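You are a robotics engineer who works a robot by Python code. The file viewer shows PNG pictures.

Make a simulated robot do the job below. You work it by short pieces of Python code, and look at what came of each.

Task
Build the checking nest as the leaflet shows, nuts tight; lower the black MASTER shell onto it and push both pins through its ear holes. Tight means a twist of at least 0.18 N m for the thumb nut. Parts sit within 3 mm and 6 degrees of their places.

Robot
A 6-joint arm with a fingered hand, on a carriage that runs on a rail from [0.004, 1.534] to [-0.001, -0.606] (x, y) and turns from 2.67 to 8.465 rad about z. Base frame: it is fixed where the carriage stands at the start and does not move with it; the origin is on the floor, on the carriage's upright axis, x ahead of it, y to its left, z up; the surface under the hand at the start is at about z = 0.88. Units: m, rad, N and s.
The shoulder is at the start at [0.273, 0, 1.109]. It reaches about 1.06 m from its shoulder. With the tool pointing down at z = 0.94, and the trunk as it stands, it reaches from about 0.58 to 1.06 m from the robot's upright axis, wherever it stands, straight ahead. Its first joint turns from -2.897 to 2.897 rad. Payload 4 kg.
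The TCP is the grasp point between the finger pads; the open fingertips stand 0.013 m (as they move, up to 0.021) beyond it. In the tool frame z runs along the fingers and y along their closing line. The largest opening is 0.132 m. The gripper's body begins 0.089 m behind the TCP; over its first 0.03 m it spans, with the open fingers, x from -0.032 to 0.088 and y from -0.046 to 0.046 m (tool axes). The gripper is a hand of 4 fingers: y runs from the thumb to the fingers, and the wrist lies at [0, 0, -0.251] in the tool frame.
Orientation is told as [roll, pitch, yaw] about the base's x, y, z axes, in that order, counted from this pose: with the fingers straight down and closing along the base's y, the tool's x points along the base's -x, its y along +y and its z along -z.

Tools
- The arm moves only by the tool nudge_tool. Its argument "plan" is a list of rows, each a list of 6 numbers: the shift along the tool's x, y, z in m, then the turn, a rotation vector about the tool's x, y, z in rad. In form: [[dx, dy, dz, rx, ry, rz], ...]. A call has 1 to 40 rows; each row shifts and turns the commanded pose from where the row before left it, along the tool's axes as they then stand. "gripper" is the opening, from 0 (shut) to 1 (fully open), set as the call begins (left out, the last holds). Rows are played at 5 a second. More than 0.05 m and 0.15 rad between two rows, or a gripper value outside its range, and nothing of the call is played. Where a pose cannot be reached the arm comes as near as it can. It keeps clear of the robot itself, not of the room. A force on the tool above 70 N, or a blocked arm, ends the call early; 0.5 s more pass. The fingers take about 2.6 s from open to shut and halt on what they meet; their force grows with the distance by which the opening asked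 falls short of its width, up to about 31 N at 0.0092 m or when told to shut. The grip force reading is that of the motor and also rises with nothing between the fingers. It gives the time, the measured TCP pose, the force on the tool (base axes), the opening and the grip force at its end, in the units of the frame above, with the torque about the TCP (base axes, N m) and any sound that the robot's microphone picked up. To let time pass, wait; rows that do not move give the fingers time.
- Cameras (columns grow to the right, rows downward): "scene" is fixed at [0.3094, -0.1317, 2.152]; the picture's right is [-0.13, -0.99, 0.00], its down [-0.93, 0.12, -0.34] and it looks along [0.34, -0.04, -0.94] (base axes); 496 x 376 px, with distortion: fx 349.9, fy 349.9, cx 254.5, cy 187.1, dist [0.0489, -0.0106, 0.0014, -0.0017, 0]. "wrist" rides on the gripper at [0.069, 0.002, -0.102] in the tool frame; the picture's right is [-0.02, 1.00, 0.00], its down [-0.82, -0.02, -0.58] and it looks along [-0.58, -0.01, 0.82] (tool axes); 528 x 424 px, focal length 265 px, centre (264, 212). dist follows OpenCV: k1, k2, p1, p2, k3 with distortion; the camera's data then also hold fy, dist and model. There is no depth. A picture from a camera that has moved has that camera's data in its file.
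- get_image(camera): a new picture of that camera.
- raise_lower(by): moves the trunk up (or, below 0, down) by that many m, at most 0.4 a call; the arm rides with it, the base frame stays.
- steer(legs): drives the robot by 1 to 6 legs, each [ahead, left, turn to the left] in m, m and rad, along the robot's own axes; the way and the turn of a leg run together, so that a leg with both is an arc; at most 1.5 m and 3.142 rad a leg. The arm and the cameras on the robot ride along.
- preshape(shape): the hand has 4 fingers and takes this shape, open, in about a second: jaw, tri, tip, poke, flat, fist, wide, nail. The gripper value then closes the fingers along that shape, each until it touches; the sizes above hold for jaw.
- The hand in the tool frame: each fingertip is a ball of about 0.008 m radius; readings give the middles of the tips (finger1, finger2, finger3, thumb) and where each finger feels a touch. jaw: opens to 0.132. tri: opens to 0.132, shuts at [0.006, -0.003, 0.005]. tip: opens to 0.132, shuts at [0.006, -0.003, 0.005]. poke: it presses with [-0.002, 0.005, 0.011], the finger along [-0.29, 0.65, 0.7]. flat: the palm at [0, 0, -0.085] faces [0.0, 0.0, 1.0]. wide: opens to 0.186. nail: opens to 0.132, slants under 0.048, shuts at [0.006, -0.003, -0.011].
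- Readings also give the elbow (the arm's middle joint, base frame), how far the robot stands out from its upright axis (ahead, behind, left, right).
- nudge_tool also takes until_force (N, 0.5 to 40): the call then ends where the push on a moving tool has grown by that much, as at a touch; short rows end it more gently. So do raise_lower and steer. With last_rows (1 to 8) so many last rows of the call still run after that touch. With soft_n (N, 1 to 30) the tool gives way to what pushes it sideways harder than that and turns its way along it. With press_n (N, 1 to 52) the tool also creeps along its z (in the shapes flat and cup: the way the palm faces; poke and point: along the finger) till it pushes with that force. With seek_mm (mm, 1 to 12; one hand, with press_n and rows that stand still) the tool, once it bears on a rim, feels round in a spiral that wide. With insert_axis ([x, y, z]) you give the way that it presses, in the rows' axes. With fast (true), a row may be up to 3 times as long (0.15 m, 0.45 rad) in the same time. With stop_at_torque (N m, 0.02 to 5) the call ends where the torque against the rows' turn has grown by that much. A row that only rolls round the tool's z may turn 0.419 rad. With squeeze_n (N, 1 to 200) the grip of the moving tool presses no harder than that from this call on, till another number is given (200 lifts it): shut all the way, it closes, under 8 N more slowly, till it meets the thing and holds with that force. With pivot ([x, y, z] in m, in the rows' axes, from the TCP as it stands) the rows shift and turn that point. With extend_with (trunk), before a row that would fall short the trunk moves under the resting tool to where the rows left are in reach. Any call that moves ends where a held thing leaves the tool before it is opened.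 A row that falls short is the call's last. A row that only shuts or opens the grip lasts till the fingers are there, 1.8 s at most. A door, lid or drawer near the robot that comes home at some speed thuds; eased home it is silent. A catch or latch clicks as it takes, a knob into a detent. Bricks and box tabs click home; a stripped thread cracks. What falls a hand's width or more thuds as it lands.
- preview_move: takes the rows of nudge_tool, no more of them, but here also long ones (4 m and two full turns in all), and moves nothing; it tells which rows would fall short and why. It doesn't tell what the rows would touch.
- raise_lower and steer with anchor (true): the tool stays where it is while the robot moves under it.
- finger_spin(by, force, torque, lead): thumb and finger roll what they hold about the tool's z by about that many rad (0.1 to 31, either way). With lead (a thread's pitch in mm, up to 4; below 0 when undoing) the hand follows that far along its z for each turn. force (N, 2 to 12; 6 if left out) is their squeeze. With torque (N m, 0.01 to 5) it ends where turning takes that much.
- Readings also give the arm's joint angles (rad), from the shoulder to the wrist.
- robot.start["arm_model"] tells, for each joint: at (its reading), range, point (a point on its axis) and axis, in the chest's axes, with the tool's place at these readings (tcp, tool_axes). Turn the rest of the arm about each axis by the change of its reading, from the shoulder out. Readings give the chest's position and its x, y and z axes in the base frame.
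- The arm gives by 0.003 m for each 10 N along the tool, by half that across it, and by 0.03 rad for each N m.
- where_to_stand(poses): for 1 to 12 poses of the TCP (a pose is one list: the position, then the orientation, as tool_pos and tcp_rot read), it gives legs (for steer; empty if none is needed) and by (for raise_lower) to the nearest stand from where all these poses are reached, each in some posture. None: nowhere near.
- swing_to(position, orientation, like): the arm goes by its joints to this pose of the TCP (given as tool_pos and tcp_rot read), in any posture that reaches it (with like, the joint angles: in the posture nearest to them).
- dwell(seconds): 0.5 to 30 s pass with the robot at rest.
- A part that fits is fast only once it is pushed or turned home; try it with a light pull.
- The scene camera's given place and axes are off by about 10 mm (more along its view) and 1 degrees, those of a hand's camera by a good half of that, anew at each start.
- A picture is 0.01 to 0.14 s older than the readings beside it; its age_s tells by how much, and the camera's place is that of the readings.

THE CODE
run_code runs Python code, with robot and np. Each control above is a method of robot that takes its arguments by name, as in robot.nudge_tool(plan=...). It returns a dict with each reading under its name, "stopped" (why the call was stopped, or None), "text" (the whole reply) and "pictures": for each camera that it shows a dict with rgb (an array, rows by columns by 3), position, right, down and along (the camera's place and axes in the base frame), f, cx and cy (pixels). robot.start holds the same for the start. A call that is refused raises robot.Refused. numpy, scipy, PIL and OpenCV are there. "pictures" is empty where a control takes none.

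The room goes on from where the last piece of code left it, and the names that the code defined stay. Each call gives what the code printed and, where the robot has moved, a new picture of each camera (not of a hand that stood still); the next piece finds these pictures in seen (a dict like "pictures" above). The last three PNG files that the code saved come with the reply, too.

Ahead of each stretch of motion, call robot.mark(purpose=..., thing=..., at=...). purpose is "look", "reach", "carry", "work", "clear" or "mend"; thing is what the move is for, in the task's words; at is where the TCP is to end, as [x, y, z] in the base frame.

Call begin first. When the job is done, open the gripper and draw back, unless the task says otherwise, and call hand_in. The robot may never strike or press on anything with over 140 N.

Request:
begin()

```text
The code runs in /workdir/runs/start0.
clock: 0.0
tool_pos: [0.5721, -0.0085, 1.2271]
tcp_rot: [-0.001, 0.002, -0.001]
contact_force: [0.0, 0.1, 0.7]
torque: [-0.02, -0.03, -0.01]
grip_width: 0.132
finger_force: 0.0
shape: jaw
fingertips: [[0.0185, 0.0739, 0.0049], [-0.0182, 0.0745, 0.0048], [-0.0182, -0.0744, 0.0058], [0.0181, -0.0744, 0.0047]]
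joint angles: [0.023, -0.272, 0.0, 2.084, -0.002, 1.332, -1.593]
elbow: [0.1981, 0.0033, 1.5282]
trunk travel left (down, up): [-0.425, 0.203]
robot x, y, heading: [-0.002, 0.0012, -0.001]
stands out: [0.612, 0.3, 1.764, 0.837]
chest position: [0.2729, 0.0001, 1.1095]
chest axes: [[1.0, 0.0, 0.0], [0.0, 1.0, 0.0], [0.0, 0.0, 1.0]]
at 0 s; pictures: scene, wrist
```

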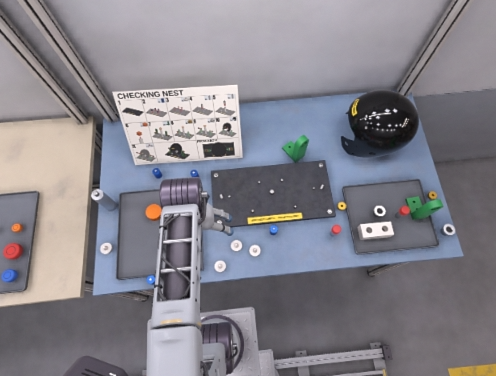

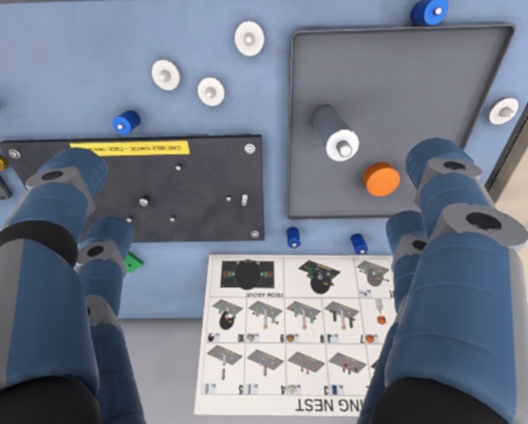

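```python
import cv2, pickle, os
from PIL import Image
print(robot.start.keys())
for k,v in robot.start.items():
    if k not in ('pictures','text'): print(k, v)
for c,p in robot.start['pictures'].items():
    print(c,{k:(v if k!='rgb' else v.shape) for k,v in p.items()})
def crop(p,box,s,name,rot=0):
    a=p['rgb'] if isinstance(p,dict) else p
    x0,y0,x1,y1=box
    im=cv2.resize(np.ascontiguousarray(a[y0:y1,x0:x1]),None,fx=s,fy=s,interpolation=cv2.INTER_CUBIC)
    if rot: im=np.rot90(im,rot)
    Image.fromarray(np.ascontiguousarray(im)).save(name)
S0=robot.start['pictures']['scene'];W0=robot.start['pictures']['wrist']
crop(S0,(80,70,300,300),5,'a.png')
crop(S0,(260,70,480,300),5,'b.png')
crop(W0,(190,245,410,424),6,'c.png',2)
```

```text
dict_keys(['stopped', 'text', 'clock', 'tool_pos', 'tcp_rot', 'contact_force', 'torque', 'grip_width', 'finger_force', 'shape', 'fingertips', 'joint angles', 'elbow', 'trunk travel left (down, up)', 'robot x, y, heading', 'stands out', 'chest position', 'chest axes', 'pictures', 'arm_model'])
stopped None
clock 0.0
tool_pos [0.5721, -0.0085, 1.2271]
tcp_rot [-0.001, 0.002, -0.001]
contact_force [0.0, 0.1, 0.7]
torque [-0.02, -0.03, -0.01]
grip_width 0.132
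finger_force 0.0
shape jaw
fingertips [[0.0185, 0.0739, 0.0049], [-0.0182, 0.0745, 0.0048], [-0.0182, -0.0744, 0.0058], [0.0181, -0.0744, 0.0047]]
joint angles [0.023, -0.272, 0.0, 2.084, -0.002, 1.332, -1.593]
elbow [0.1981, 0.0033, 1.5282]
trunk travel left (down, up) [-0.425, 0.203]
robot x, y, heading [-0.002, 0.0012, -0.001]
stands out [0.612, 0.3, 1.764, 0.837]
chest position [0.2729, 0.0001, 1.1095]
chest axes [[1.0, 0.0, 0.0], [0.0, 1.0, 0.0], [0.0, 0.0, 1.0]]
arm_model {'at': [0.02269, -0.27245, 0.0, 2.0841, -0.00122, 1.33099, -1.59401], 'range': [[-2.86234, 2.86234], [-1.46608, 2.05949], [0.0, 0.0], [0.03491, 2.56563], [-2.86234, 2.86234], [-2.00713, 2.00713], [-3.00197, 3.00197]], 'point': [[0.0, 0.0, -0.1625], [0.0, 0.0, 0.0], [-0.0342, 0.0008, 0.1225], [-0.0755, 0.0017, 0.4191], [0.0509, -0.0012, 0.4293], [0.2991, -0.0068, 0.3683], [0.299, -0.0068, 0.2983]], 'axis': [[0.0, 0.0, -1.0], [0.0226, 0.9997, 0.0], [0.0, 0.0, 0.0], [0.0226, 0.9997, 0.0], [0.9709, -0.022, -0.2386], [0.0223, 0.9998, -0.0012], [-0.0012, -0.0011, -1.0]], 'slides': [False, False, False, False, False, False, False], 'tcp': [0.2988, -0.0071, 0.117], 'tool_axes': [[-1.0, -0.0009, 0.0012], [-0.0009, 1.0, -0.0011], [-0.0012, -0.0011, -1.0]]}
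scene {'position': array([ 0.3094, -0.1317,  2.152 ]), 'right': array([-0.1254, -0.9921,  0.    ]), 'down': array([-0.9323,  0.1178, -0.3419]), 'along': array([ 0.3392, -0.0429, -0.9397]), 'f': 349.9, 'cx': 254.5, 'cy': 187.1, 'fy': 349.9, 'dist': array([ 0.0489, -0.0106,  0.0014, -0.0017,  0.    ]), 'model': 'radial', 'age_s': 0.065, 'rgb': (376, 496, 3)}
wrist {'position': array([ 0.5027, -0.0059,  1.3277]), 'right': array([ 0.0257,  0.9997, -0.0011]), 'down': array([ 0.8173, -0.0204,  0.5759]), 'along': array([ 0.5756, -0.0157, -0.8176]), 'f': 264.6, 'cx': 264.0, 'cy': 212.0, 'age_s': 0.032, 'rgb': (424, 528, 3)}
at 0 s; pictures: a.png, b.png, c.png
```

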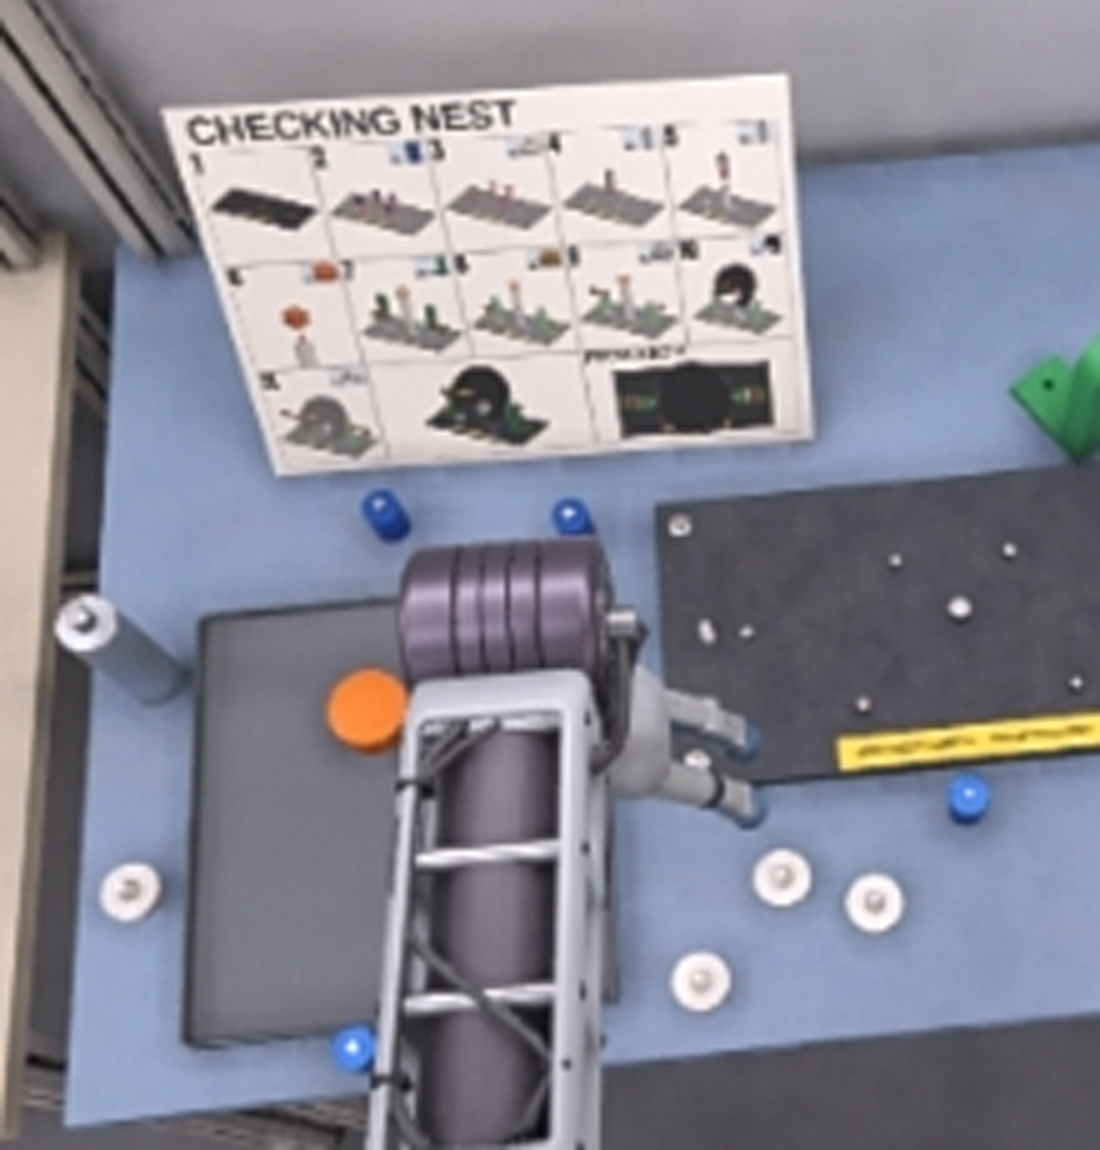

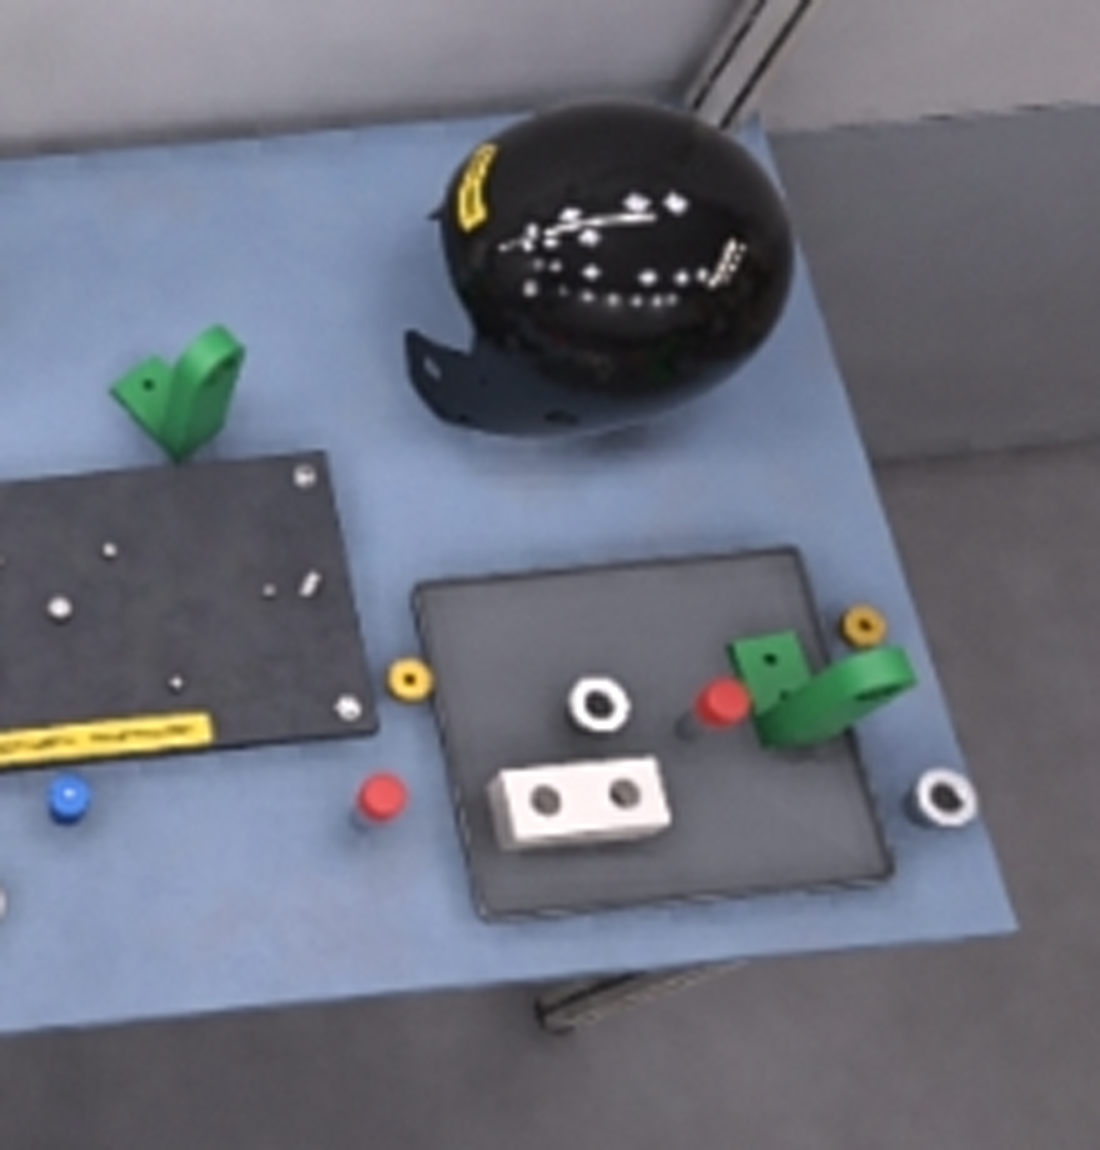

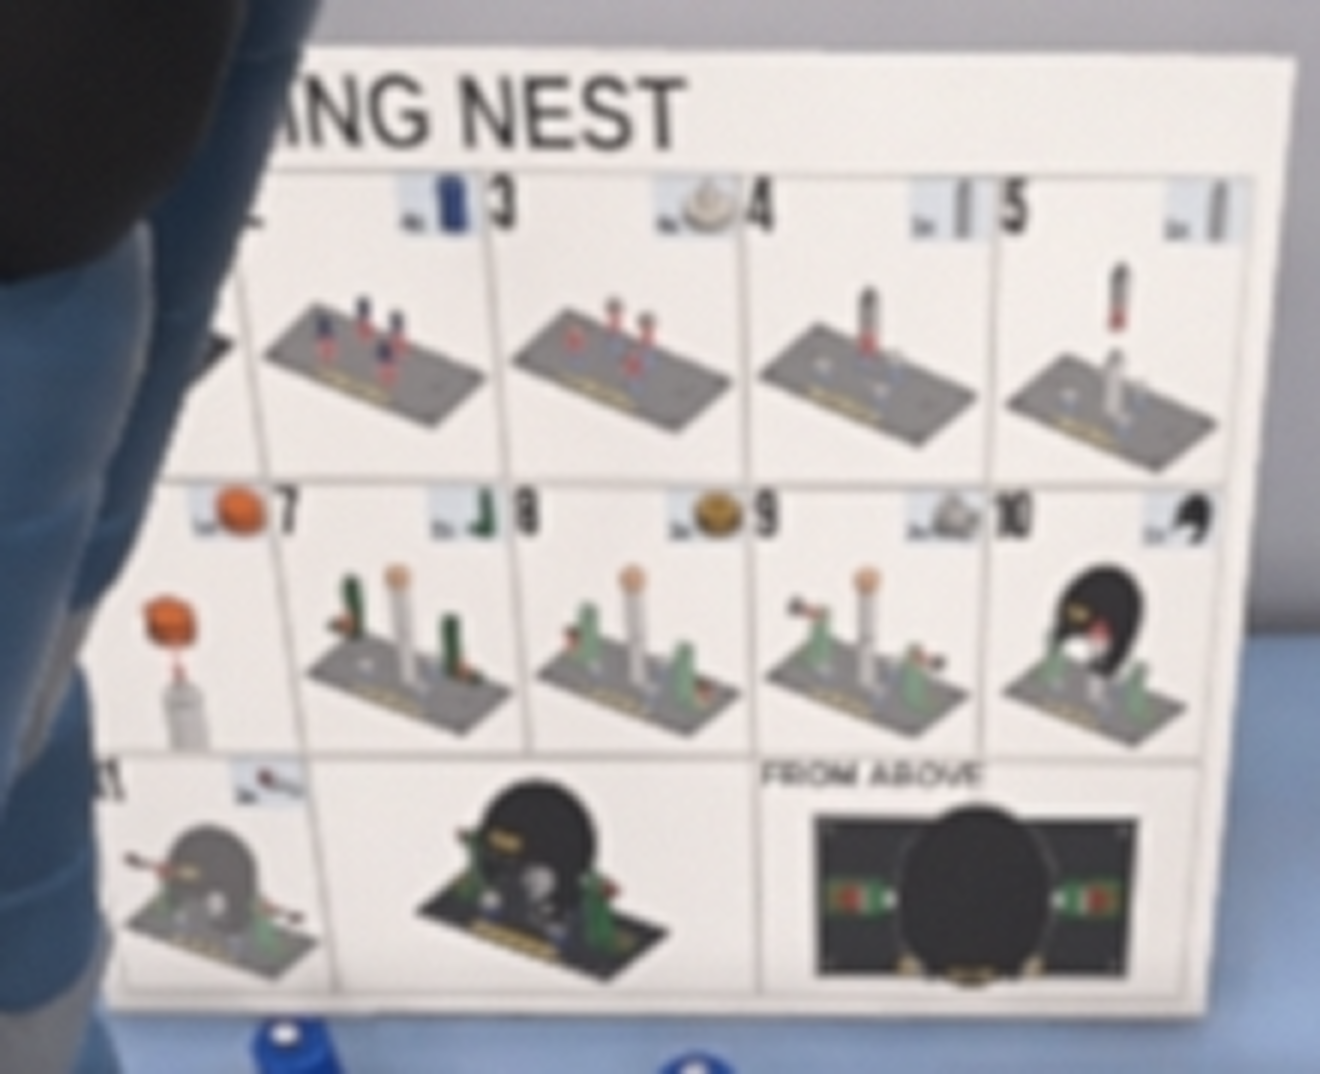

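```python
from scipy.spatial.transform import Rotation as Rot
np.set_printoptions(precision=4,suppress=True,linewidth=160)
def ray(p,u,v):
    if 'dist' in p:
        K=np.array([[p['f'],0,p['cx']],[0,p.get('fy',p['f']),p['cy']],[0,0,1]])
        x,y=cv2.undistortPoints(np.array([[[u,v]]],float),K,np.array(p['dist']))[0,0]
    else:
        x,y=(u-p['cx'])/p['f'],(v-p['cy'])/p['f']
    d=p['right']*x+p['down']*y+p['along']
    return np.array(p['position']),d/np.linalg.norm(d)
def onz(p,u,v,z):
    o,d=ray(p,u,v); return o+d*(z-o[2])/d[2]
def proj(p,X):
    X=np.atleast_2d(X)-p['position']
    c=np.stack([X@p['right'],X@p['down'],X@p['along']],1)
    x,y=c[:,0]/c[:,2],c[:,1]/c[:,2]
    if 'dist' in p:
        k1,k2,p1,p2,k3=p['dist'];r2=x*x+y*y;f=1+k1*r2+k2*r2*r2+k3*r2**3
        x,y=x*f+2*p1*x*y+p2*(r2+2*x*x),y*f+p1*(r2+2*y*y)+2*p2*x*y
    return np.stack([x*p['f']+p['cx'],y*p.get('fy',p['f'])+p['cy']],1)
def tri(obs):
    A=np.zeros((3,3));b=np.zeros(3)
    for p,u,v in obs:
        o,d=ray(p,u,v);M=np.eye(3)-np.outer(d,d);A+=M;b+=M@o
    X=np.linalg.solve(A,b)
    return X,[ (proj(p,X)[0]-[u,v]).round(1) for p,u,v in obs]
def gcrop(p,box,s,name,step=10):
    a=p['rgb']; x0,y0,x1,y1=box
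    im=cv2.resize(np.ascontiguousarray(a[y0:y1,x0:x1]),None,fx=s,fy=s,interpolation=cv2.INTER_CUBIC).copy()
    for x in range((x0//step+1)*step,x1,step):
        X=int((x-x0+.5)*s);cv2.line(im,(X,0),(X,8),(255,0,0),1);cv2.putText(im,str(x),(X-12,20),0,.38,(255,0,0),1)
        for y in range((y0//step+1)*step,y1,step):
            cv2.circle(im,(X,int((y-y0+.5)*s)),1,(255,0,0),-1)
    for y in range((y0//step+1)*step,y1,step):
        Y=int((y-y0+.5)*s);cv2.line(im,(0,Y),(8,Y),(255,0,0),1);cv2.putText(im,str(y),(10,Y+4),0,.38,(255,0,0),1)
    Image.fromarray(im).save(name)
gcrop(W0,(0,0,280,280),4,'a.png',20)
gcrop(W0,(260,0,528,280),4,'b.png',20)
crop(S0,(105,80,250,170),9,'c.png')
sc=dict(riser1=(157.5,173.5),riser2=(194.5,174),riser3=(150.5,279.5),riser4=(273.3,230),pad1=(106,248),pad2=(236,245),pad3=(254.5,250),pad4=(220,266),col_base=(111,206),orange=(153,212),
 cTL=(211,170.5),cTR=(325,160),cBR=(335,216),nut1=(341.5,205.5),nut2=(432.5,194.5),bush1=(379.5,211),bush2=(448,229.5),pin1=(333,234),pin2=(398,214),br1=(295,160),br2=(416,215),centre=(271.6,191.5),block=(376,231),helm=(380,140),leafBL=(135,165),leafBR=(242.5,157.5),tabFL=(93,295),tabFR=(463,256),tabBR=(412,92))
for k,(u,v) in sc.items(): print(k,onz(S0,u,v,0.885))
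```

```text
riser1 [0.8701 0.1776 0.885 ]
riser2 [0.8501 0.0357 0.885 ]
riser3 [0.4723 0.2129 0.885 ]
riser4 [ 0.5912 -0.2372  0.885 ]
pad1 [0.6033 0.3673 0.885 ]
pad2 [ 0.5535 -0.095   0.885 ]
pad3 [ 0.5271 -0.1593  0.885 ]
pad4 [ 0.4866 -0.0309  0.885 ]
col_base [0.7597 0.3526 0.885 ]
orange [0.7162 0.1989 0.885 ]
cTL [ 0.8568 -0.0292  0.885 ]
cTR [ 0.8451 -0.4809  0.885 ]
cBR [ 0.6153 -0.4734  0.885 ]
nut1 [ 0.6524 -0.506   0.885 ]
nut2 [ 0.6531 -0.8551  0.885 ]
bush1 [ 0.6139 -0.6419  0.885 ]
bush2 [ 0.5155 -0.8697  0.885 ]
pin1 [ 0.5494 -0.4521  0.885 ]
pin2 [ 0.5943 -0.7067  0.885 ]
br1 [ 0.8601 -0.3632  0.885 ]
br2 [ 0.5825 -0.7713  0.885 ]
centre [ 0.7407 -0.2524  0.885 ]
block [ 0.5412 -0.6103  0.885 ]
helm [ 0.904 -0.717  0.885]
leafBL [0.9171 0.2631 0.885 ]
leafBR [ 0.8969 -0.1579  0.885 ]
tabFL [0.4473 0.4063 0.885 ]
tabFR [ 0.4168 -0.891   0.885 ]
tabBR [ 1.1083 -0.9047  0.885 ]
at 0 s; pictures: a.png, b.png, c.png
```

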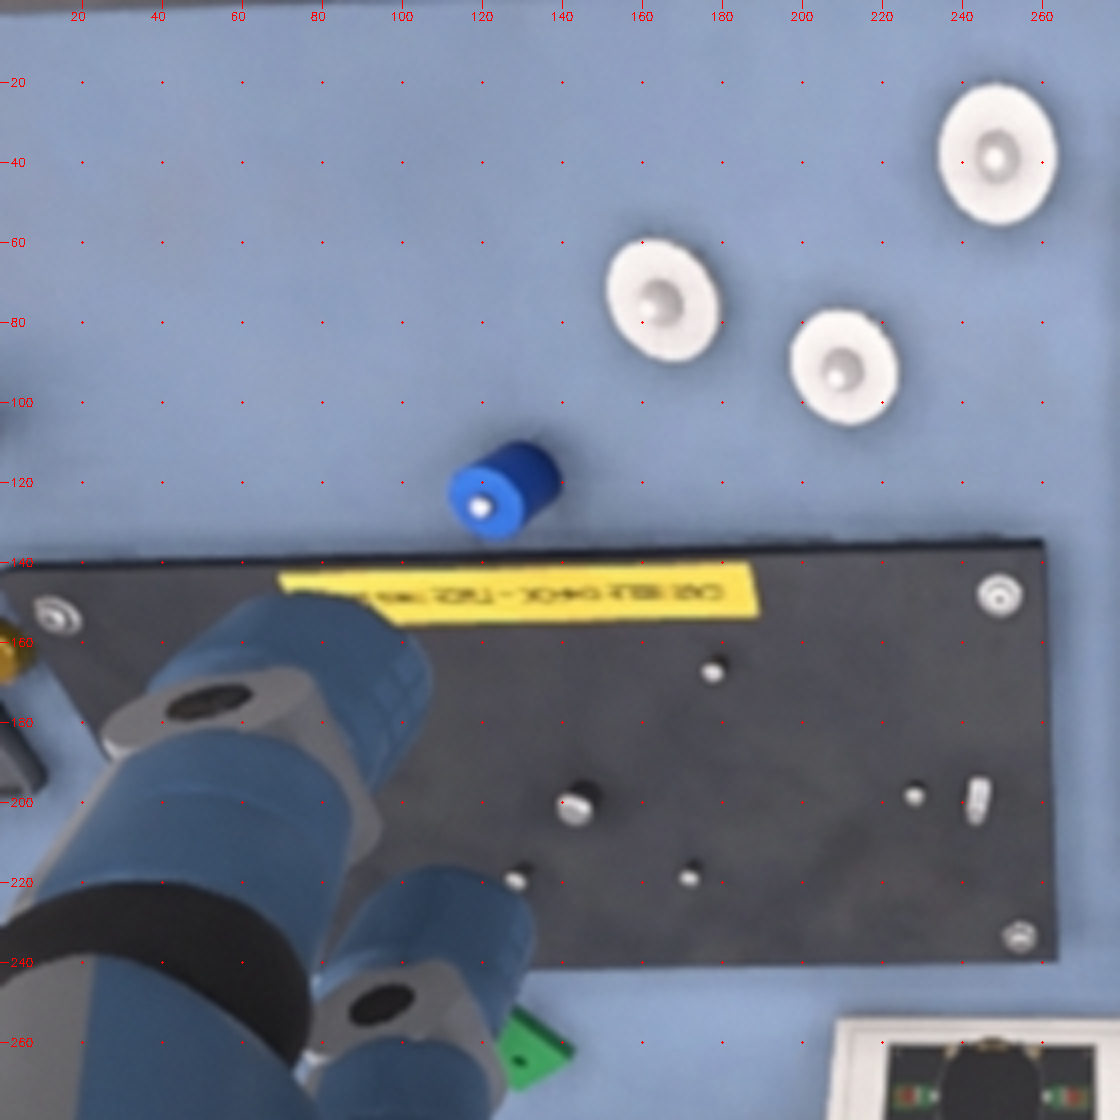

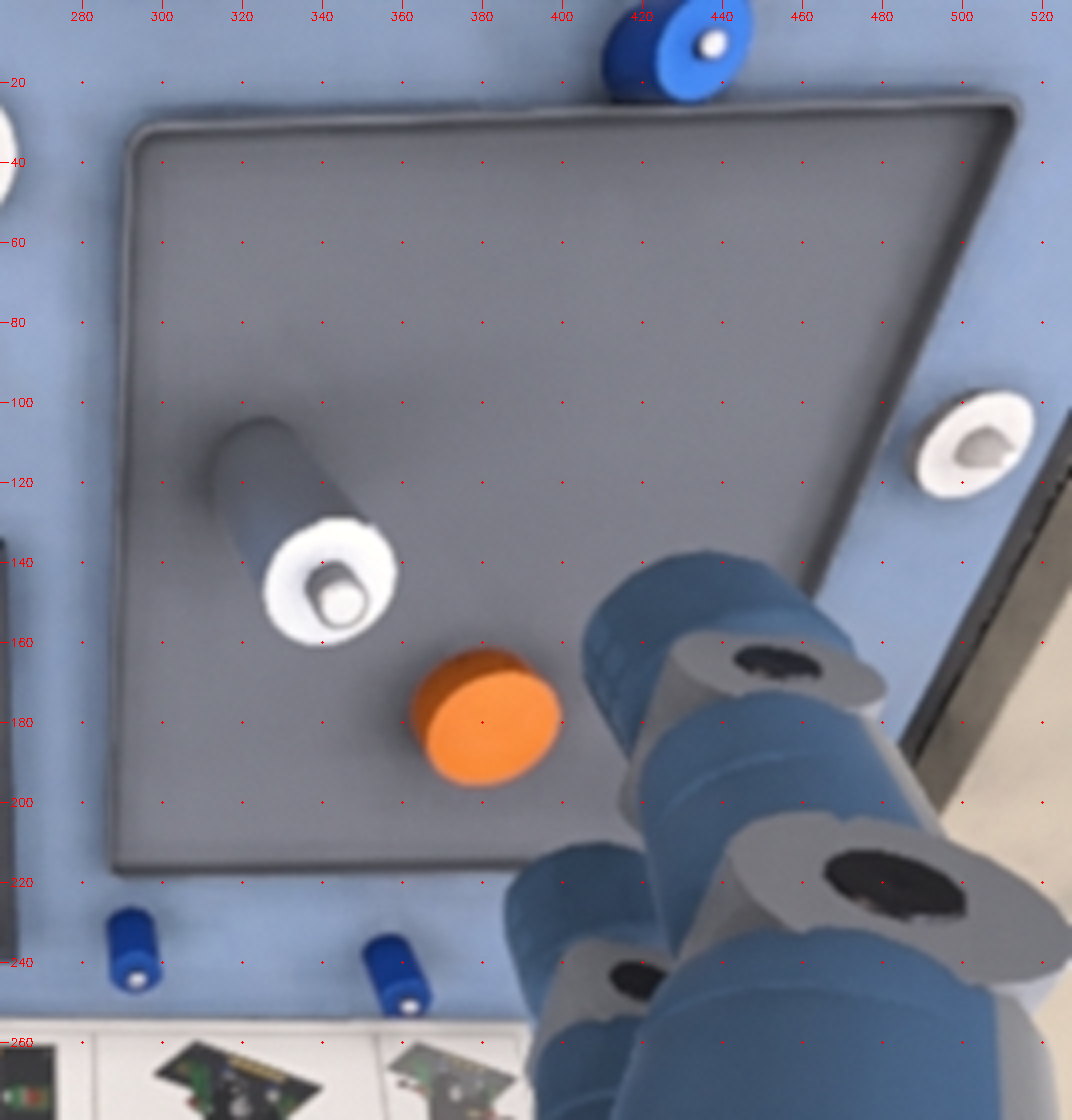

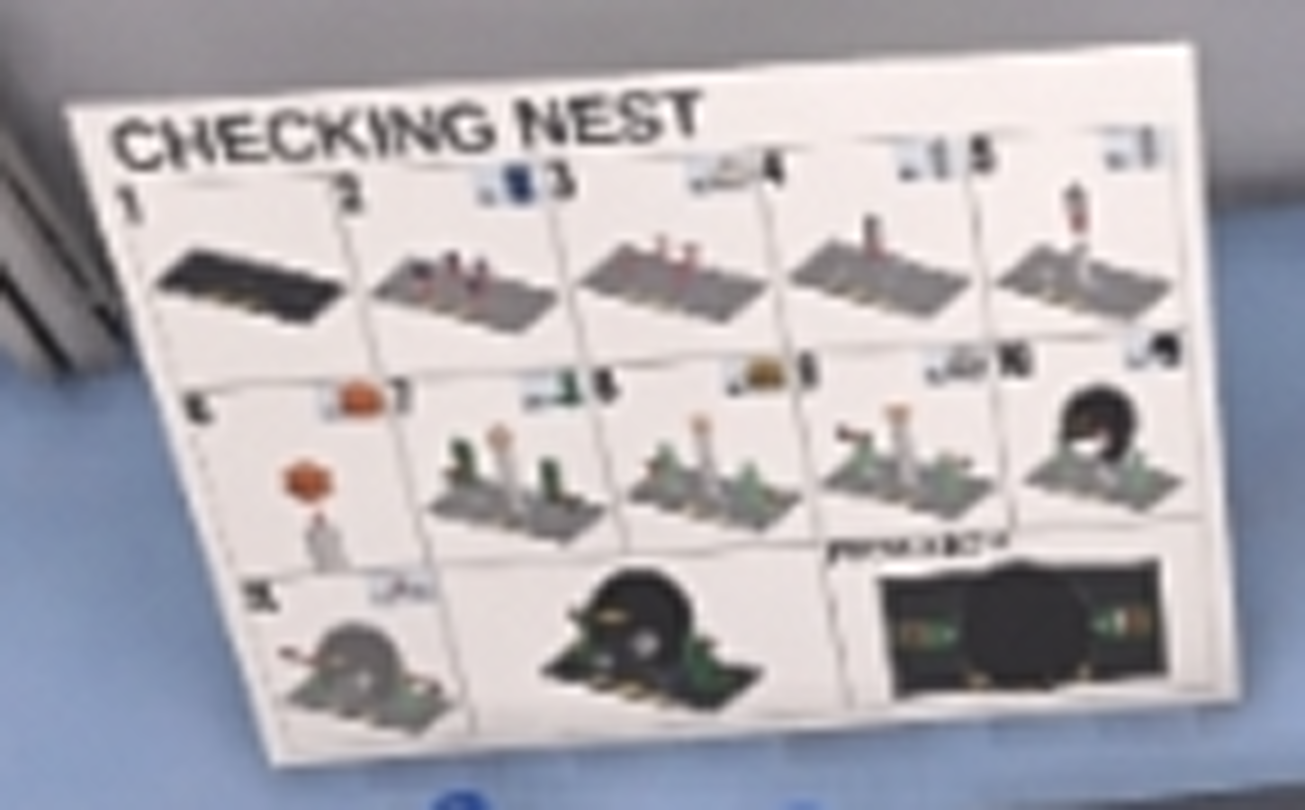

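```python
def s5a(x,y): return (80+x/5-0.5+0.1,70+y/5-0.5+0.1)
def s5b(x,y): return (260+x/5-0.5+0.1,70+y/5-0.5+0.1)
def w4a(x,y): return (x/4-0.5,y/4-0.5)
def w4b(x,y): return (260+x/4-0.5,y/4-0.5)
pairs=dict(
 screwTL=(s5a(680,525),w4a(1019,936)),
 screwBL=(s5a(697,761),w4a(999,595)),
 screwBR=(s5b(347,707),w4a(57,615)),
 centre=(s5a(959,607),w4a(574,809)),
 pegBackL=(s5a(895,560),w4a(689,878)),
 pegBackR=(s5a(1009,549),w4a(516,880)),
 pegFrontL=(s5a(862,705),w4a(712,672)),
 dowelL=(s5a(746,632),w4a(914,796)),
 studL=(s5a(704,624),w4a(977,817)),
 riser4top=(s5a(968,794),w4a(480,507)),
 riser1top=(s5a(378,504),w4b(409,1006)),
 riser2top=(s5a(569,510),w4b(136,979)),
 riser3top=(s5a(351,1048),w4b(712,44)),
 pad1=(s5a(124,888),w4b(1003,450)),
 pad2=(s5a(780,875),w4a(838,376)),
 pad3=(s5a(874,900),w4a(652,308)),
 pad4=(s5a(699,980),w4a(995,159)),
 orange=(s5a(368,707),w4b(492,725)),
 leafBR=(s5a(814,439),w4a(836,1019)),
 leafTR=(s5a(788,73),(194,414)),
)
for k,(a,b) in pairs.items():
    X,e=tri([(S0,*a),(W0,*b)]);print(k,X,e)
```

```text
screwTL [ 0.815  -0.0411  0.947 ] [array([-2.4, -0.6]), array([-4.6, -1.7])]
screwBL [ 0.6356 -0.039   0.9654] [array([-2.6, -2.4]), array([-6. , -6.7])]
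screwBR [ 0.656  -0.4527  0.8859] [array([-1.6, -4.8]), array([ -6.1, -10.8])]
centre [ 0.7448 -0.2406  0.9213] [array([-2.6, -3.4]), array([-5.9, -7.2])]
pegBackL [ 0.7833 -0.1962  0.9271] [array([-2.9, -2.7]), array([-5.9, -5.6])]
pegBackR [ 0.7889 -0.2849  0.9144] [array([-2.8, -3.3]), array([-6. , -6.7])]
pegFrontL [ 0.6768 -0.1604  0.9262] [array([-2.3, -3.4]), array([-5.3, -8.2])]
dowelL [ 0.7267 -0.0808  0.9562] [array([-2.8, -1.8]), array([-5.9, -4.4])]
studL [ 0.7276 -0.053   0.9753] [array([-2.6, -1.2]), array([-5.7, -3.2])]
riser4top [ 0.6066 -0.2329  0.918 ] [array([-1.2, -4.5]), array([ -4.2, -11.5])]
riser1top [0.8447 0.1641 0.9723] [array([ 0., -0.]), array([ 0., -0.])]
riser2top [0.8222 0.0326 0.9746] [array([-1.5,  0.1]), array([-3.1, -0.3])]
riser3top [0.4836 0.224  0.8744] [array([-1.7, -2.3]), array([-2.7, -7.6])]
pad1 [0.6093 0.3611 0.9145] [array([ 0.1, -2.6]), array([ 2.7, -6.5])]
pad2 [ 0.5715 -0.0938  0.8823] [array([-0.4, -4.3]), array([ -0.9, -11.2])]
pad3 [ 0.5466 -0.1614  0.8746] [array([ 0. , -4.5]), array([ -0.7, -12. ])]
pad4 [ 0.5125 -0.0272  0.7772] [array([ 1.6, -2.6]), array([ 3.9, -6.3])]
orange [0.6953 0.1716 0.973 ] [array([ 1. , -1.2]), array([ 3. , -2.3])]
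leafBR [ 0.8907 -0.1458  0.9164] [array([-3.1, -1.5]), array([-5.5, -3.1])]
leafTR [ 1.0529 -0.1546  1.1502] [array([-3.5, -0.9]), array([-6.6, -2.2])]
at 0 s; pictures: none, as the robot has not moved
```

```python
for k,(a,b) in pairs.items():
    print(k,onz(S0,*a,0.895),onz(W0,*b,0.895))
R0=np.diag([-1.,1,-1])
def Rtool(rpy): return Rot.from_euler('xyz',rpy).as_matrix()@R0
def rpy_of(R): return Rot.from_matrix(R@R0.T).as_euler('xyz')
R=Rtool(robot.start['tcp_rot'])
print(R.T@(W0['position']-robot.start['tool_pos']),R.T@W0['right'],R.T@W0['down'],R.T@W0['along'])
print(robot.start['text'])
import inspect
print([m for m in dir(robot) if not m.startswith('_')])
```

```text
screwTL [ 0.8331 -0.0462  0.895 ] [ 0.8626 -0.0363  0.895 ]
screwBL [ 0.6446 -0.0423  0.895 ] [ 0.6734 -0.036   0.895 ]
screwBR [ 0.6345 -0.4525  0.895 ] [ 0.6721 -0.4442  0.895 ]
centre [ 0.7394 -0.251   0.895 ] [ 0.777  -0.2492  0.895 ]
pegBackL [ 0.7835 -0.2075  0.895 ] [ 0.8201 -0.2027  0.895 ]
pegBackR [ 0.7815 -0.2959  0.895 ] [ 0.8192 -0.2913  0.895 ]
pegFrontL [ 0.6718 -0.1682  0.895 ] [ 0.7061 -0.1664  0.895 ]
dowelL [ 0.7398 -0.0881  0.895 ] [ 0.7737 -0.0829  0.895 ]
studL [ 0.7501 -0.0572  0.895 ] [ 0.7866 -0.0533  0.895 ]
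riser4top [ 0.5949 -0.2369  0.895 ] [ 0.6306 -0.2452  0.895 ]
riser1top [0.8798 0.1835 0.895 ] [0.9191 0.201  0.895 ]
riser2top [0.8564 0.0379 0.895 ] [0.8952 0.0481 0.895 ]
riser3top [0.4723 0.2125 0.895 ] [0.4924 0.2197 0.895 ]
pad1 [0.6046 0.369  0.895 ] [0.6241 0.3792 0.895 ]
pad2 [ 0.5532 -0.094   0.895 ] [ 0.5849 -0.0922  0.895 ]
pad3 [ 0.5268 -0.1589  0.895 ] [ 0.56   -0.1572  0.895 ]
pad4 [ 0.4868 -0.0297  0.895 ] [ 0.5174 -0.0283  0.895 ]
orange [0.7168 0.1955 0.895 ] [0.7423 0.2062 0.895 ]
leafBR [ 0.8928 -0.1574  0.895 ] [ 0.9207 -0.1423  0.895 ]
leafTR [ 1.2358 -0.1747  0.895 ] [ 1.8693 -0.3447  0.895 ]
[ 0.0696  0.0024 -0.1005] [-0.0247  0.9997  0.0001] [-0.8162 -0.0202 -0.5775] [-0.5772 -0.0143  0.8165]
clock: 0.0
tool_pos: [0.5721, -0.0085, 1.2271]
tcp_rot: [-0.001, 0.002, -0.001]
contact_force: [0.0, 0.1, 0.7]
torque: [-0.02, -0.03, -0.01]
grip_width: 0.132
finger_force: 0.0
shape: jaw
fingertips: [[0.0185, 0.0739, 0.0049], [-0.0182, 0.0745, 0.0048], [-0.0182, -0.0744, 0.0058], [0.0181, -0.0744, 0.0047]]
joint angles: [0.023, -0.272, 0.0, 2.084, -0.002, 1.332, -1.593]
elbow: [0.1981, 0.0033, 1.5282]
trunk travel left (down, up): [-0.425, 0.203]
robot x, y, heading: [-0.002, 0.0012, -0.001]
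stands out: [0.612, 0.3, 1.764, 0.837]
chest position: [0.2729, 0.0001, 1.1095]
chest axes: [[1.0, 0.0, 0.0], [0.0, 1.0, 0.0], [0.0, 0.0, 1.0]]
['Refused', 'start']
at 0 s; pictures: none, as the robot has not moved
```

```python
from scipy.spatial.transform import Slerp
from scipy.optimize import least_squares
AM=robot.start['arm_model']
JI=[0,1,3,4,5,6]
def fk(q,chest=(0.2729,0.0001,1.1095),head=0.0,allp=False):
    T=np.eye(4);pts=[]
    for i,qi in zip(JI,q):
        a=np.array(AM['axis'][i]);a=a/np.linalg.norm(a);p=np.array(AM['point'][i])
        pts.append(T[:3,:3]@p+T[:3,3])
        Rr=Rot.from_rotvec(a*(qi-AM['at'][i])).as_matrix()
        M=np.eye(4);M[:3,:3]=Rr;M[:3,3]=p-Rr@p
        T=T@M
    H=Rot.from_euler('z',head).as_matrix()
    pos=H@(T[:3,:3]@np.array(AM['tcp'])+T[:3,3])+chest
    Rr=H@T[:3,:3]@np.array(AM['tool_axes']).T
    if allp: return pos,Rr,np.array(pts)@H.T+chest
    return pos,Rr
LO=np.array([AM['range'][i][0] for i in JI]);HI=np.array([AM['range'][i][1] for i in JI])
Q0=np.array([AM['at'][i] for i in JI])
def ik(pos,R,q0=None,chest=(0.2729,0.0001,1.1095),head=0.0):
    q0=Q0 if q0 is None else q0
    def f(q):
        p,Rr=fk(q,chest,head);return np.r_[p-pos,0.3*Rot.from_matrix(Rr@R.T).as_rotvec()]
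    s=least_squares(f,np.clip(q0,LO+1e-3,HI-1e-3),bounds=(LO,HI))
    return s.x,np.linalg.norm(s.fun)
def Rd(yaw=0,pitch=0,roll=0): return Rtool([roll,pitch,yaw])
class St: pass
st=St(); st.last=robot.start; st.cp=np.array(robot.start['tool_pos']); st.cR=Rtool(robot.start['tcp_rot'])
PICS={}
def keep(name,r):
    p=dict(r['pictures']['wrist']);p['tp']=np.array(r['tool_pos']);p['tR']=Rtool(r['tcp_rot']);p['tips']=np.array(r['fingertips']);PICS[name]=p;return p
keep('start',robot.start)
def show(r):
    print('t',r['clock'],'pos',r['tool_pos'],'rot',r['tcp_rot'],'F',r['contact_force'],'T',r['torque'],'w',r['grip_width'],'gf',r['finger_force'],'stop',r['stopped'])
    for l in r['text'].split('\n'):
        k=l.split(':')[0]
        if k not in ('clock','tool_pos','tcp_rot','contact_force','torque','grip_width','finger_force','shape','fingertips','elbow','trunk travel left (down, up)','robot x, y, heading','stands out','chest position','chest axes','joint angles'): print('   ',l)
def sync(r=None):
    r=r or st.last; st.cp=np.array(r['tool_pos']); st.cR=Rtool(r['tcp_rot'])
def plan_path(wps,v=0.22,w=0.65,acc=0.5,blend=0.05,vend=0.0,p0=None,R0_=None):
    P=[st.cp.copy() if p0 is None else np.array(p0)];Rs=[st.cR.copy() if R0_ is None else R0_]
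    for wp in wps:
        if isinstance(wp,tuple) and len(wp)==2: P.append(np.array(wp[0],float));Rs.append(wp[1])
        else: P.append(np.array(wp,float));Rs.append(Rs[-1])
    L=[max(np.linalg.norm(P[i+1]-P[i]),Rot.from_matrix(Rs[i].T@Rs[i+1]).magnitude()*v/w,1e-6) for i in range(len(P)-1)]
    S=np.r_[0,np.cumsum(L)];sl=Slerp(S,Rot.from_matrix(np.array(Rs)));P=np.array(P)
    def lin(s):
        s=min(max(s,0),S[-1]);return np.array([np.interp(s,S,P[:,k]) for k in range(3)])
    def at(s):
        for i in range(1,len(P)-1):
            b=min(blend,L[i-1]/2,L[i]/2)
            if abs(s-S[i])<b:
                t=(s-S[i]+b)/(2*b);return (1-t)**2*lin(S[i]-b)+2*t*(1-t)*P[i]+t*t*lin(S[i]+b)
        return lin(s)
    D=S[-1];vp=min(v,np.sqrt(D*acc));ta=vp/acc;T=D/vp+ta
    n=max(1,int(np.ceil(T/0.2)));out=[]
    for k in range(1,n+1):
        t=T*k/n
        s=0.5*acc*t*t if t<ta else (D-0.5*acc*(T-t)**2 if t>T-ta else 0.5*vp*ta+vp*(t-ta))
        s=min(s,D);out.append((at(s),sl(s).as_matrix()))
    return out
def to_rows(path,p=None,R=None):
    p=st.cp if p is None else p;R=st.cR if R is None else R;rows=[]
    for q,Q in path:
        rows.append([float(x) for x in np.r_[R.T@(q-p),Rot.from_matrix(R.T@Q).as_rotvec()]]);p,R=q,Q
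    return rows
def play(path,quiet=False,**kw):
    r=None
    for i in range(0,len(path),40):
        seg=path[i:i+40]
        r=robot.nudge_tool(plan=to_rows(seg),**kw);st.last=r
        if r['stopped'] or any(k in kw for k in('press_n','soft_n')): sync(r)
        else: st.cp,st.cR=seg[-1][0].copy(),seg[-1][1].copy()
        if not quiet: show(r)
        if r['stopped']: break
    return r
def go(wps,v=0.22,w=0.65,acc=0.5,blend=0.05,**kw):
    return play(plan_path(wps,v,w,acc,blend),**kw)
def hold(n=1,**kw): return play([(st.cp.copy(),st.cR.copy())]*n,**kw)
def prev(wps,**k):
    r=robot.preview_move(plan=to_rows(plan_path(wps,**k))[:40]);print(r['text'])
print(fk(Q0)[0])
T_=dict(r2=(0.865,0.043,.91),r1=(.885,.19,.91),r3=(.49,.21,.91),r4=(.62,-.235,.91),p1=(.62,.38,.895),p2=(.585,-.092,.895),p3=(.56,-.157,.895),p4=(.517,-.028,.895),colA=(.78,.36,.98),colB=(.62,.09,.98),org=(.74,.2,.9),crown=(.77,-.25,1.17),c=(.77,-.25,.92),fr=(.70,-.33,.93),hov=(.70,-.166,1.05))
for cy,cz in [(0,1.1095),(0,0.98),(0,1.31),(-.1,1.1095),(-.15,1.0),(-.25,1.1095)]:
    print(cy,cz,{k:(round(ik(np.array(p),Rd(),chest=(0.273,cy,cz))[1],3)) for k,p in T_.items()})
```

```text
[ 0.5717 -0.007   1.2265]
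0 1.1095 {'r2': np.float64(0.0), 'r1': np.float64(0.0), 'r3': np.float64(0.001), 'r4': np.float64(0.0), 'p1': np.float64(0.0), 'p2': np.float64(0.0), 'p3': np.float64(0.0), 'p4': np.float64(0.046), 'colA': np.float64(0.0), 'colB': np.float64(0.0), 'org': np.float64(0.0), 'crown': np.float64(0.0), 'c': np.float64(0.0), 'fr': np.float64(0.0), 'hov': np.float64(0.0)}
0 0.98 {'r2': np.float64(0.0), 'r1': np.float64(0.0), 'r3': np.float64(0.0), 'r4': np.float64(0.0), 'p1': np.float64(0.0), 'p2': np.float64(0.0), 'p3': np.float64(0.0), 'p4': np.float64(0.009), 'colA': np.float64(0.0), 'colB': np.float64(0.0), 'org': np.float64(0.0), 'crown': np.float64(0.0), 'c': np.float64(0.0), 'fr': np.float64(0.0), 'hov': np.float64(0.0)}
0 1.31 {'r2': np.float64(0.0), 'r1': np.float64(0.0), 'r3': np.float64(0.0), 'r4': np.float64(0.0), 'p1': np.float64(0.0), 'p2': np.float64(0.0), 'p3': np.float64(0.0), 'p4': np.float64(0.01), 'colA': np.float64(0.0), 'colB': np.float64(0.0), 'org': np.float64(0.0), 'crown': np.float64(0.0), 'c': np.float64(0.0), 'fr': np.float64(0.0), 'hov': np.float64(0.0)}
-0.1 1.1095 {'r2': np.float64(0.0), 'r1': np.float64(0.0), 'r3': np.float64(0.0), 'r4': np.float64(0.0), 'p1': np.float64(0.0), 'p2': np.float64(0.0), 'p3': np.float64(0.01), 'p4': np.float64(0.039), 'colA': np.float64(0.0), 'colB': np.float64(0.0), 'org': np.float64(0.0), 'crown': np.float64(0.0), 'c': np.float64(0.0), 'fr': np.float64(0.0), 'hov': np.float64(0.0)}
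-0.15 1.0 {'r2': np.float64(0.0), 'r1': np.float64(0.0), 'r3': np.float64(0.0), 'r4': np.float64(0.0), 'p1': np.float64(0.0), 'p2': np.float64(0.0), 'p3': np.float64(0.0), 'p4': np.float64(0.0), 'colA': np.float64(0.0), 'colB': np.float64(0.0), 'org': np.float64(0.0), 'crown': np.float64(0.0), 'c': np.float64(0.0), 'fr': np.float64(0.0), 'hov': np.float64(0.0)}
-0.25 1.1095 {'r2': np.float64(0.0), 'r1': np.float64(0.0), 'r3': np.float64(0.0), 'r4': np.float64(0.0), 'p1': np.float64(0.0), 'p2': np.float64(0.0), 'p3': np.float64(0.003), 'p4': np.float64(0.0), 'colA': np.float64(0.0), 'colB': np.float64(0.0), 'org': np.float64(0.0), 'crown': np.float64(0.0), 'c': np.float64(0.0), 'fr': np.float64(0.0), 'hov': np.float64(0.0)}
at 0 s; pictures: none, as the robot has not moved
```

```python
cb=onz(W0,323,117,0.885);print('colB base',cb)
for z in (0.98,1.0,1.02,1.04): print(z,proj(W0,[cb[0],cb[1],z]))
robot.mark(purpose='reach',thing='blue riser',at=[0.865,0.043,0.91])
r=robot.raise_lower(by=-0.145);st.last=r;show(r);sync(r);print(r['chest position'],r['trunk travel left (down, up)'])
r=robot.get_image(camera='wrist');print(r.keys());
try: keep('low',r)
except Exception as e:
    print('err',e); rr=dict(st.last);rr['pictures']=r['pictures'];keep('low',rr)
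Image.fromarray(PICS['low']['rgb']).save('a.png')
r=go([((0.785,0.045,1.085),Rd())]);keep('leaf1',r)
crop(PICS['leaf1'],(100,150,430,424),4,'b.png',2)
```

```text
colB base [0.6271 0.0868 0.885 ]
0.98 [[335.8532 136.9937]]
1.0 [[339.3115 142.3806]]
1.02 [[343.1212 148.3151]]
1.04 [[347.339  154.8852]]
t 2.3 pos [0.5725, -0.0074, 1.0821] rot [-0.001, 0.002, -0.001] F [-0.4, 0.8, 0.3] T [-0.03, 0.0, 0.01] w 0.132 gf 0.1 stop None
[0.3158, 0.0007, 0.9647] [-0.28, 0.348]
dict_keys(['stopped', 'text', 'taken', 'pictures'])
err 'tool_pos'
t 4.3 pos [0.7847, 0.0464, 1.0841] rot [-0.001, 0.004, -0.001] F [0.7, -0.5, -0.3] T [0.04, 0.01, -0.02] w 0.132 gf 0.1 stop None
    joints allow a turn about the tool's z of: [4.363, -1.396]
Traceback (most recent call last):
  File "code6", line 11, in <module>
    r=go([((0.785,0.045,1.085),Rd())]);keep('leaf1',r)
                                       ~~~~^^^^^^^^^^^
  File "code5", line 32, in keep
    p=dict(r['pictures']['wrist']);p['tp']=np.array(r['tool_pos']);p['tR']=Rtool(r['tcp_rot']);p['tips']=np.array(r['fingertips']);PICS[name]=p;return p
           ~~~~~~~~~~~~~^^^^^^^^^
KeyError: 'wrist'
at 4 s; pictures: scene, wrist, a.png
```

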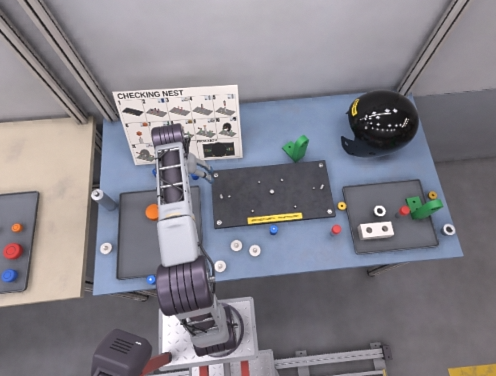

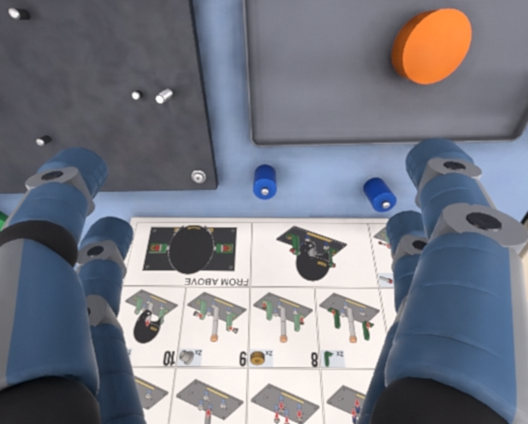

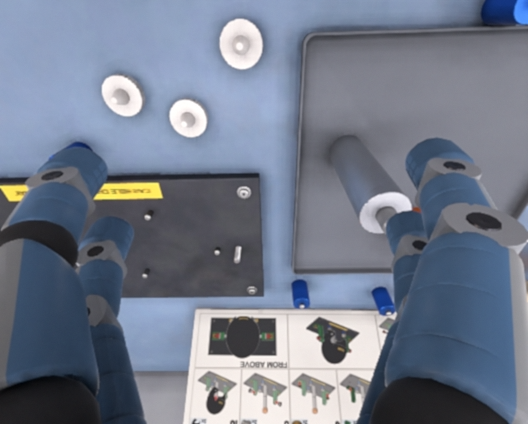

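```python
def snap(name):
    g=robot.get_image(camera='wrist');rr=dict(st.last);rr['pictures']=g['pictures'];return keep(name,rr)
p=snap('leaf1');print({k:v for k,v in p.items() if k not in('rgb','tips')})
R=p['tR'];print(R.T@(p['position']-p['tp']),R.T@p['right'],R.T@p['down'],R.T@p['along'])
crop(p,(110,205,400,424),5,'a.png',2)
crop(p,(120,210,390,295),6,'b.png',2)
crop(p,(110,280,390,375),6,'c.png',2)
```

```text
{'position': array([0.7159, 0.0477, 1.186 ]), 'right': array([ 0.0254,  0.9997, -0.0014]), 'down': array([ 0.8168, -0.0199,  0.5764]), 'along': array([ 0.5762, -0.0159, -0.8171]), 'f': 264.6, 'cx': 264.0, 'cy': 212.0, 'age_s': 0.036, 'tp': array([0.7847, 0.0464, 1.0841]), 'tR': array([[-1.   ,  0.001, -0.004],
       [ 0.001,  1.   , -0.001],
       [ 0.004, -0.001, -1.   ]])}
[ 0.0692  0.0011 -0.1016] [-0.0244  0.9997  0.0003] [-0.8145 -0.0197 -0.5796] [-0.5795 -0.0145  0.8148]
at 4 s; pictures: a.png, b.png, c.png
```

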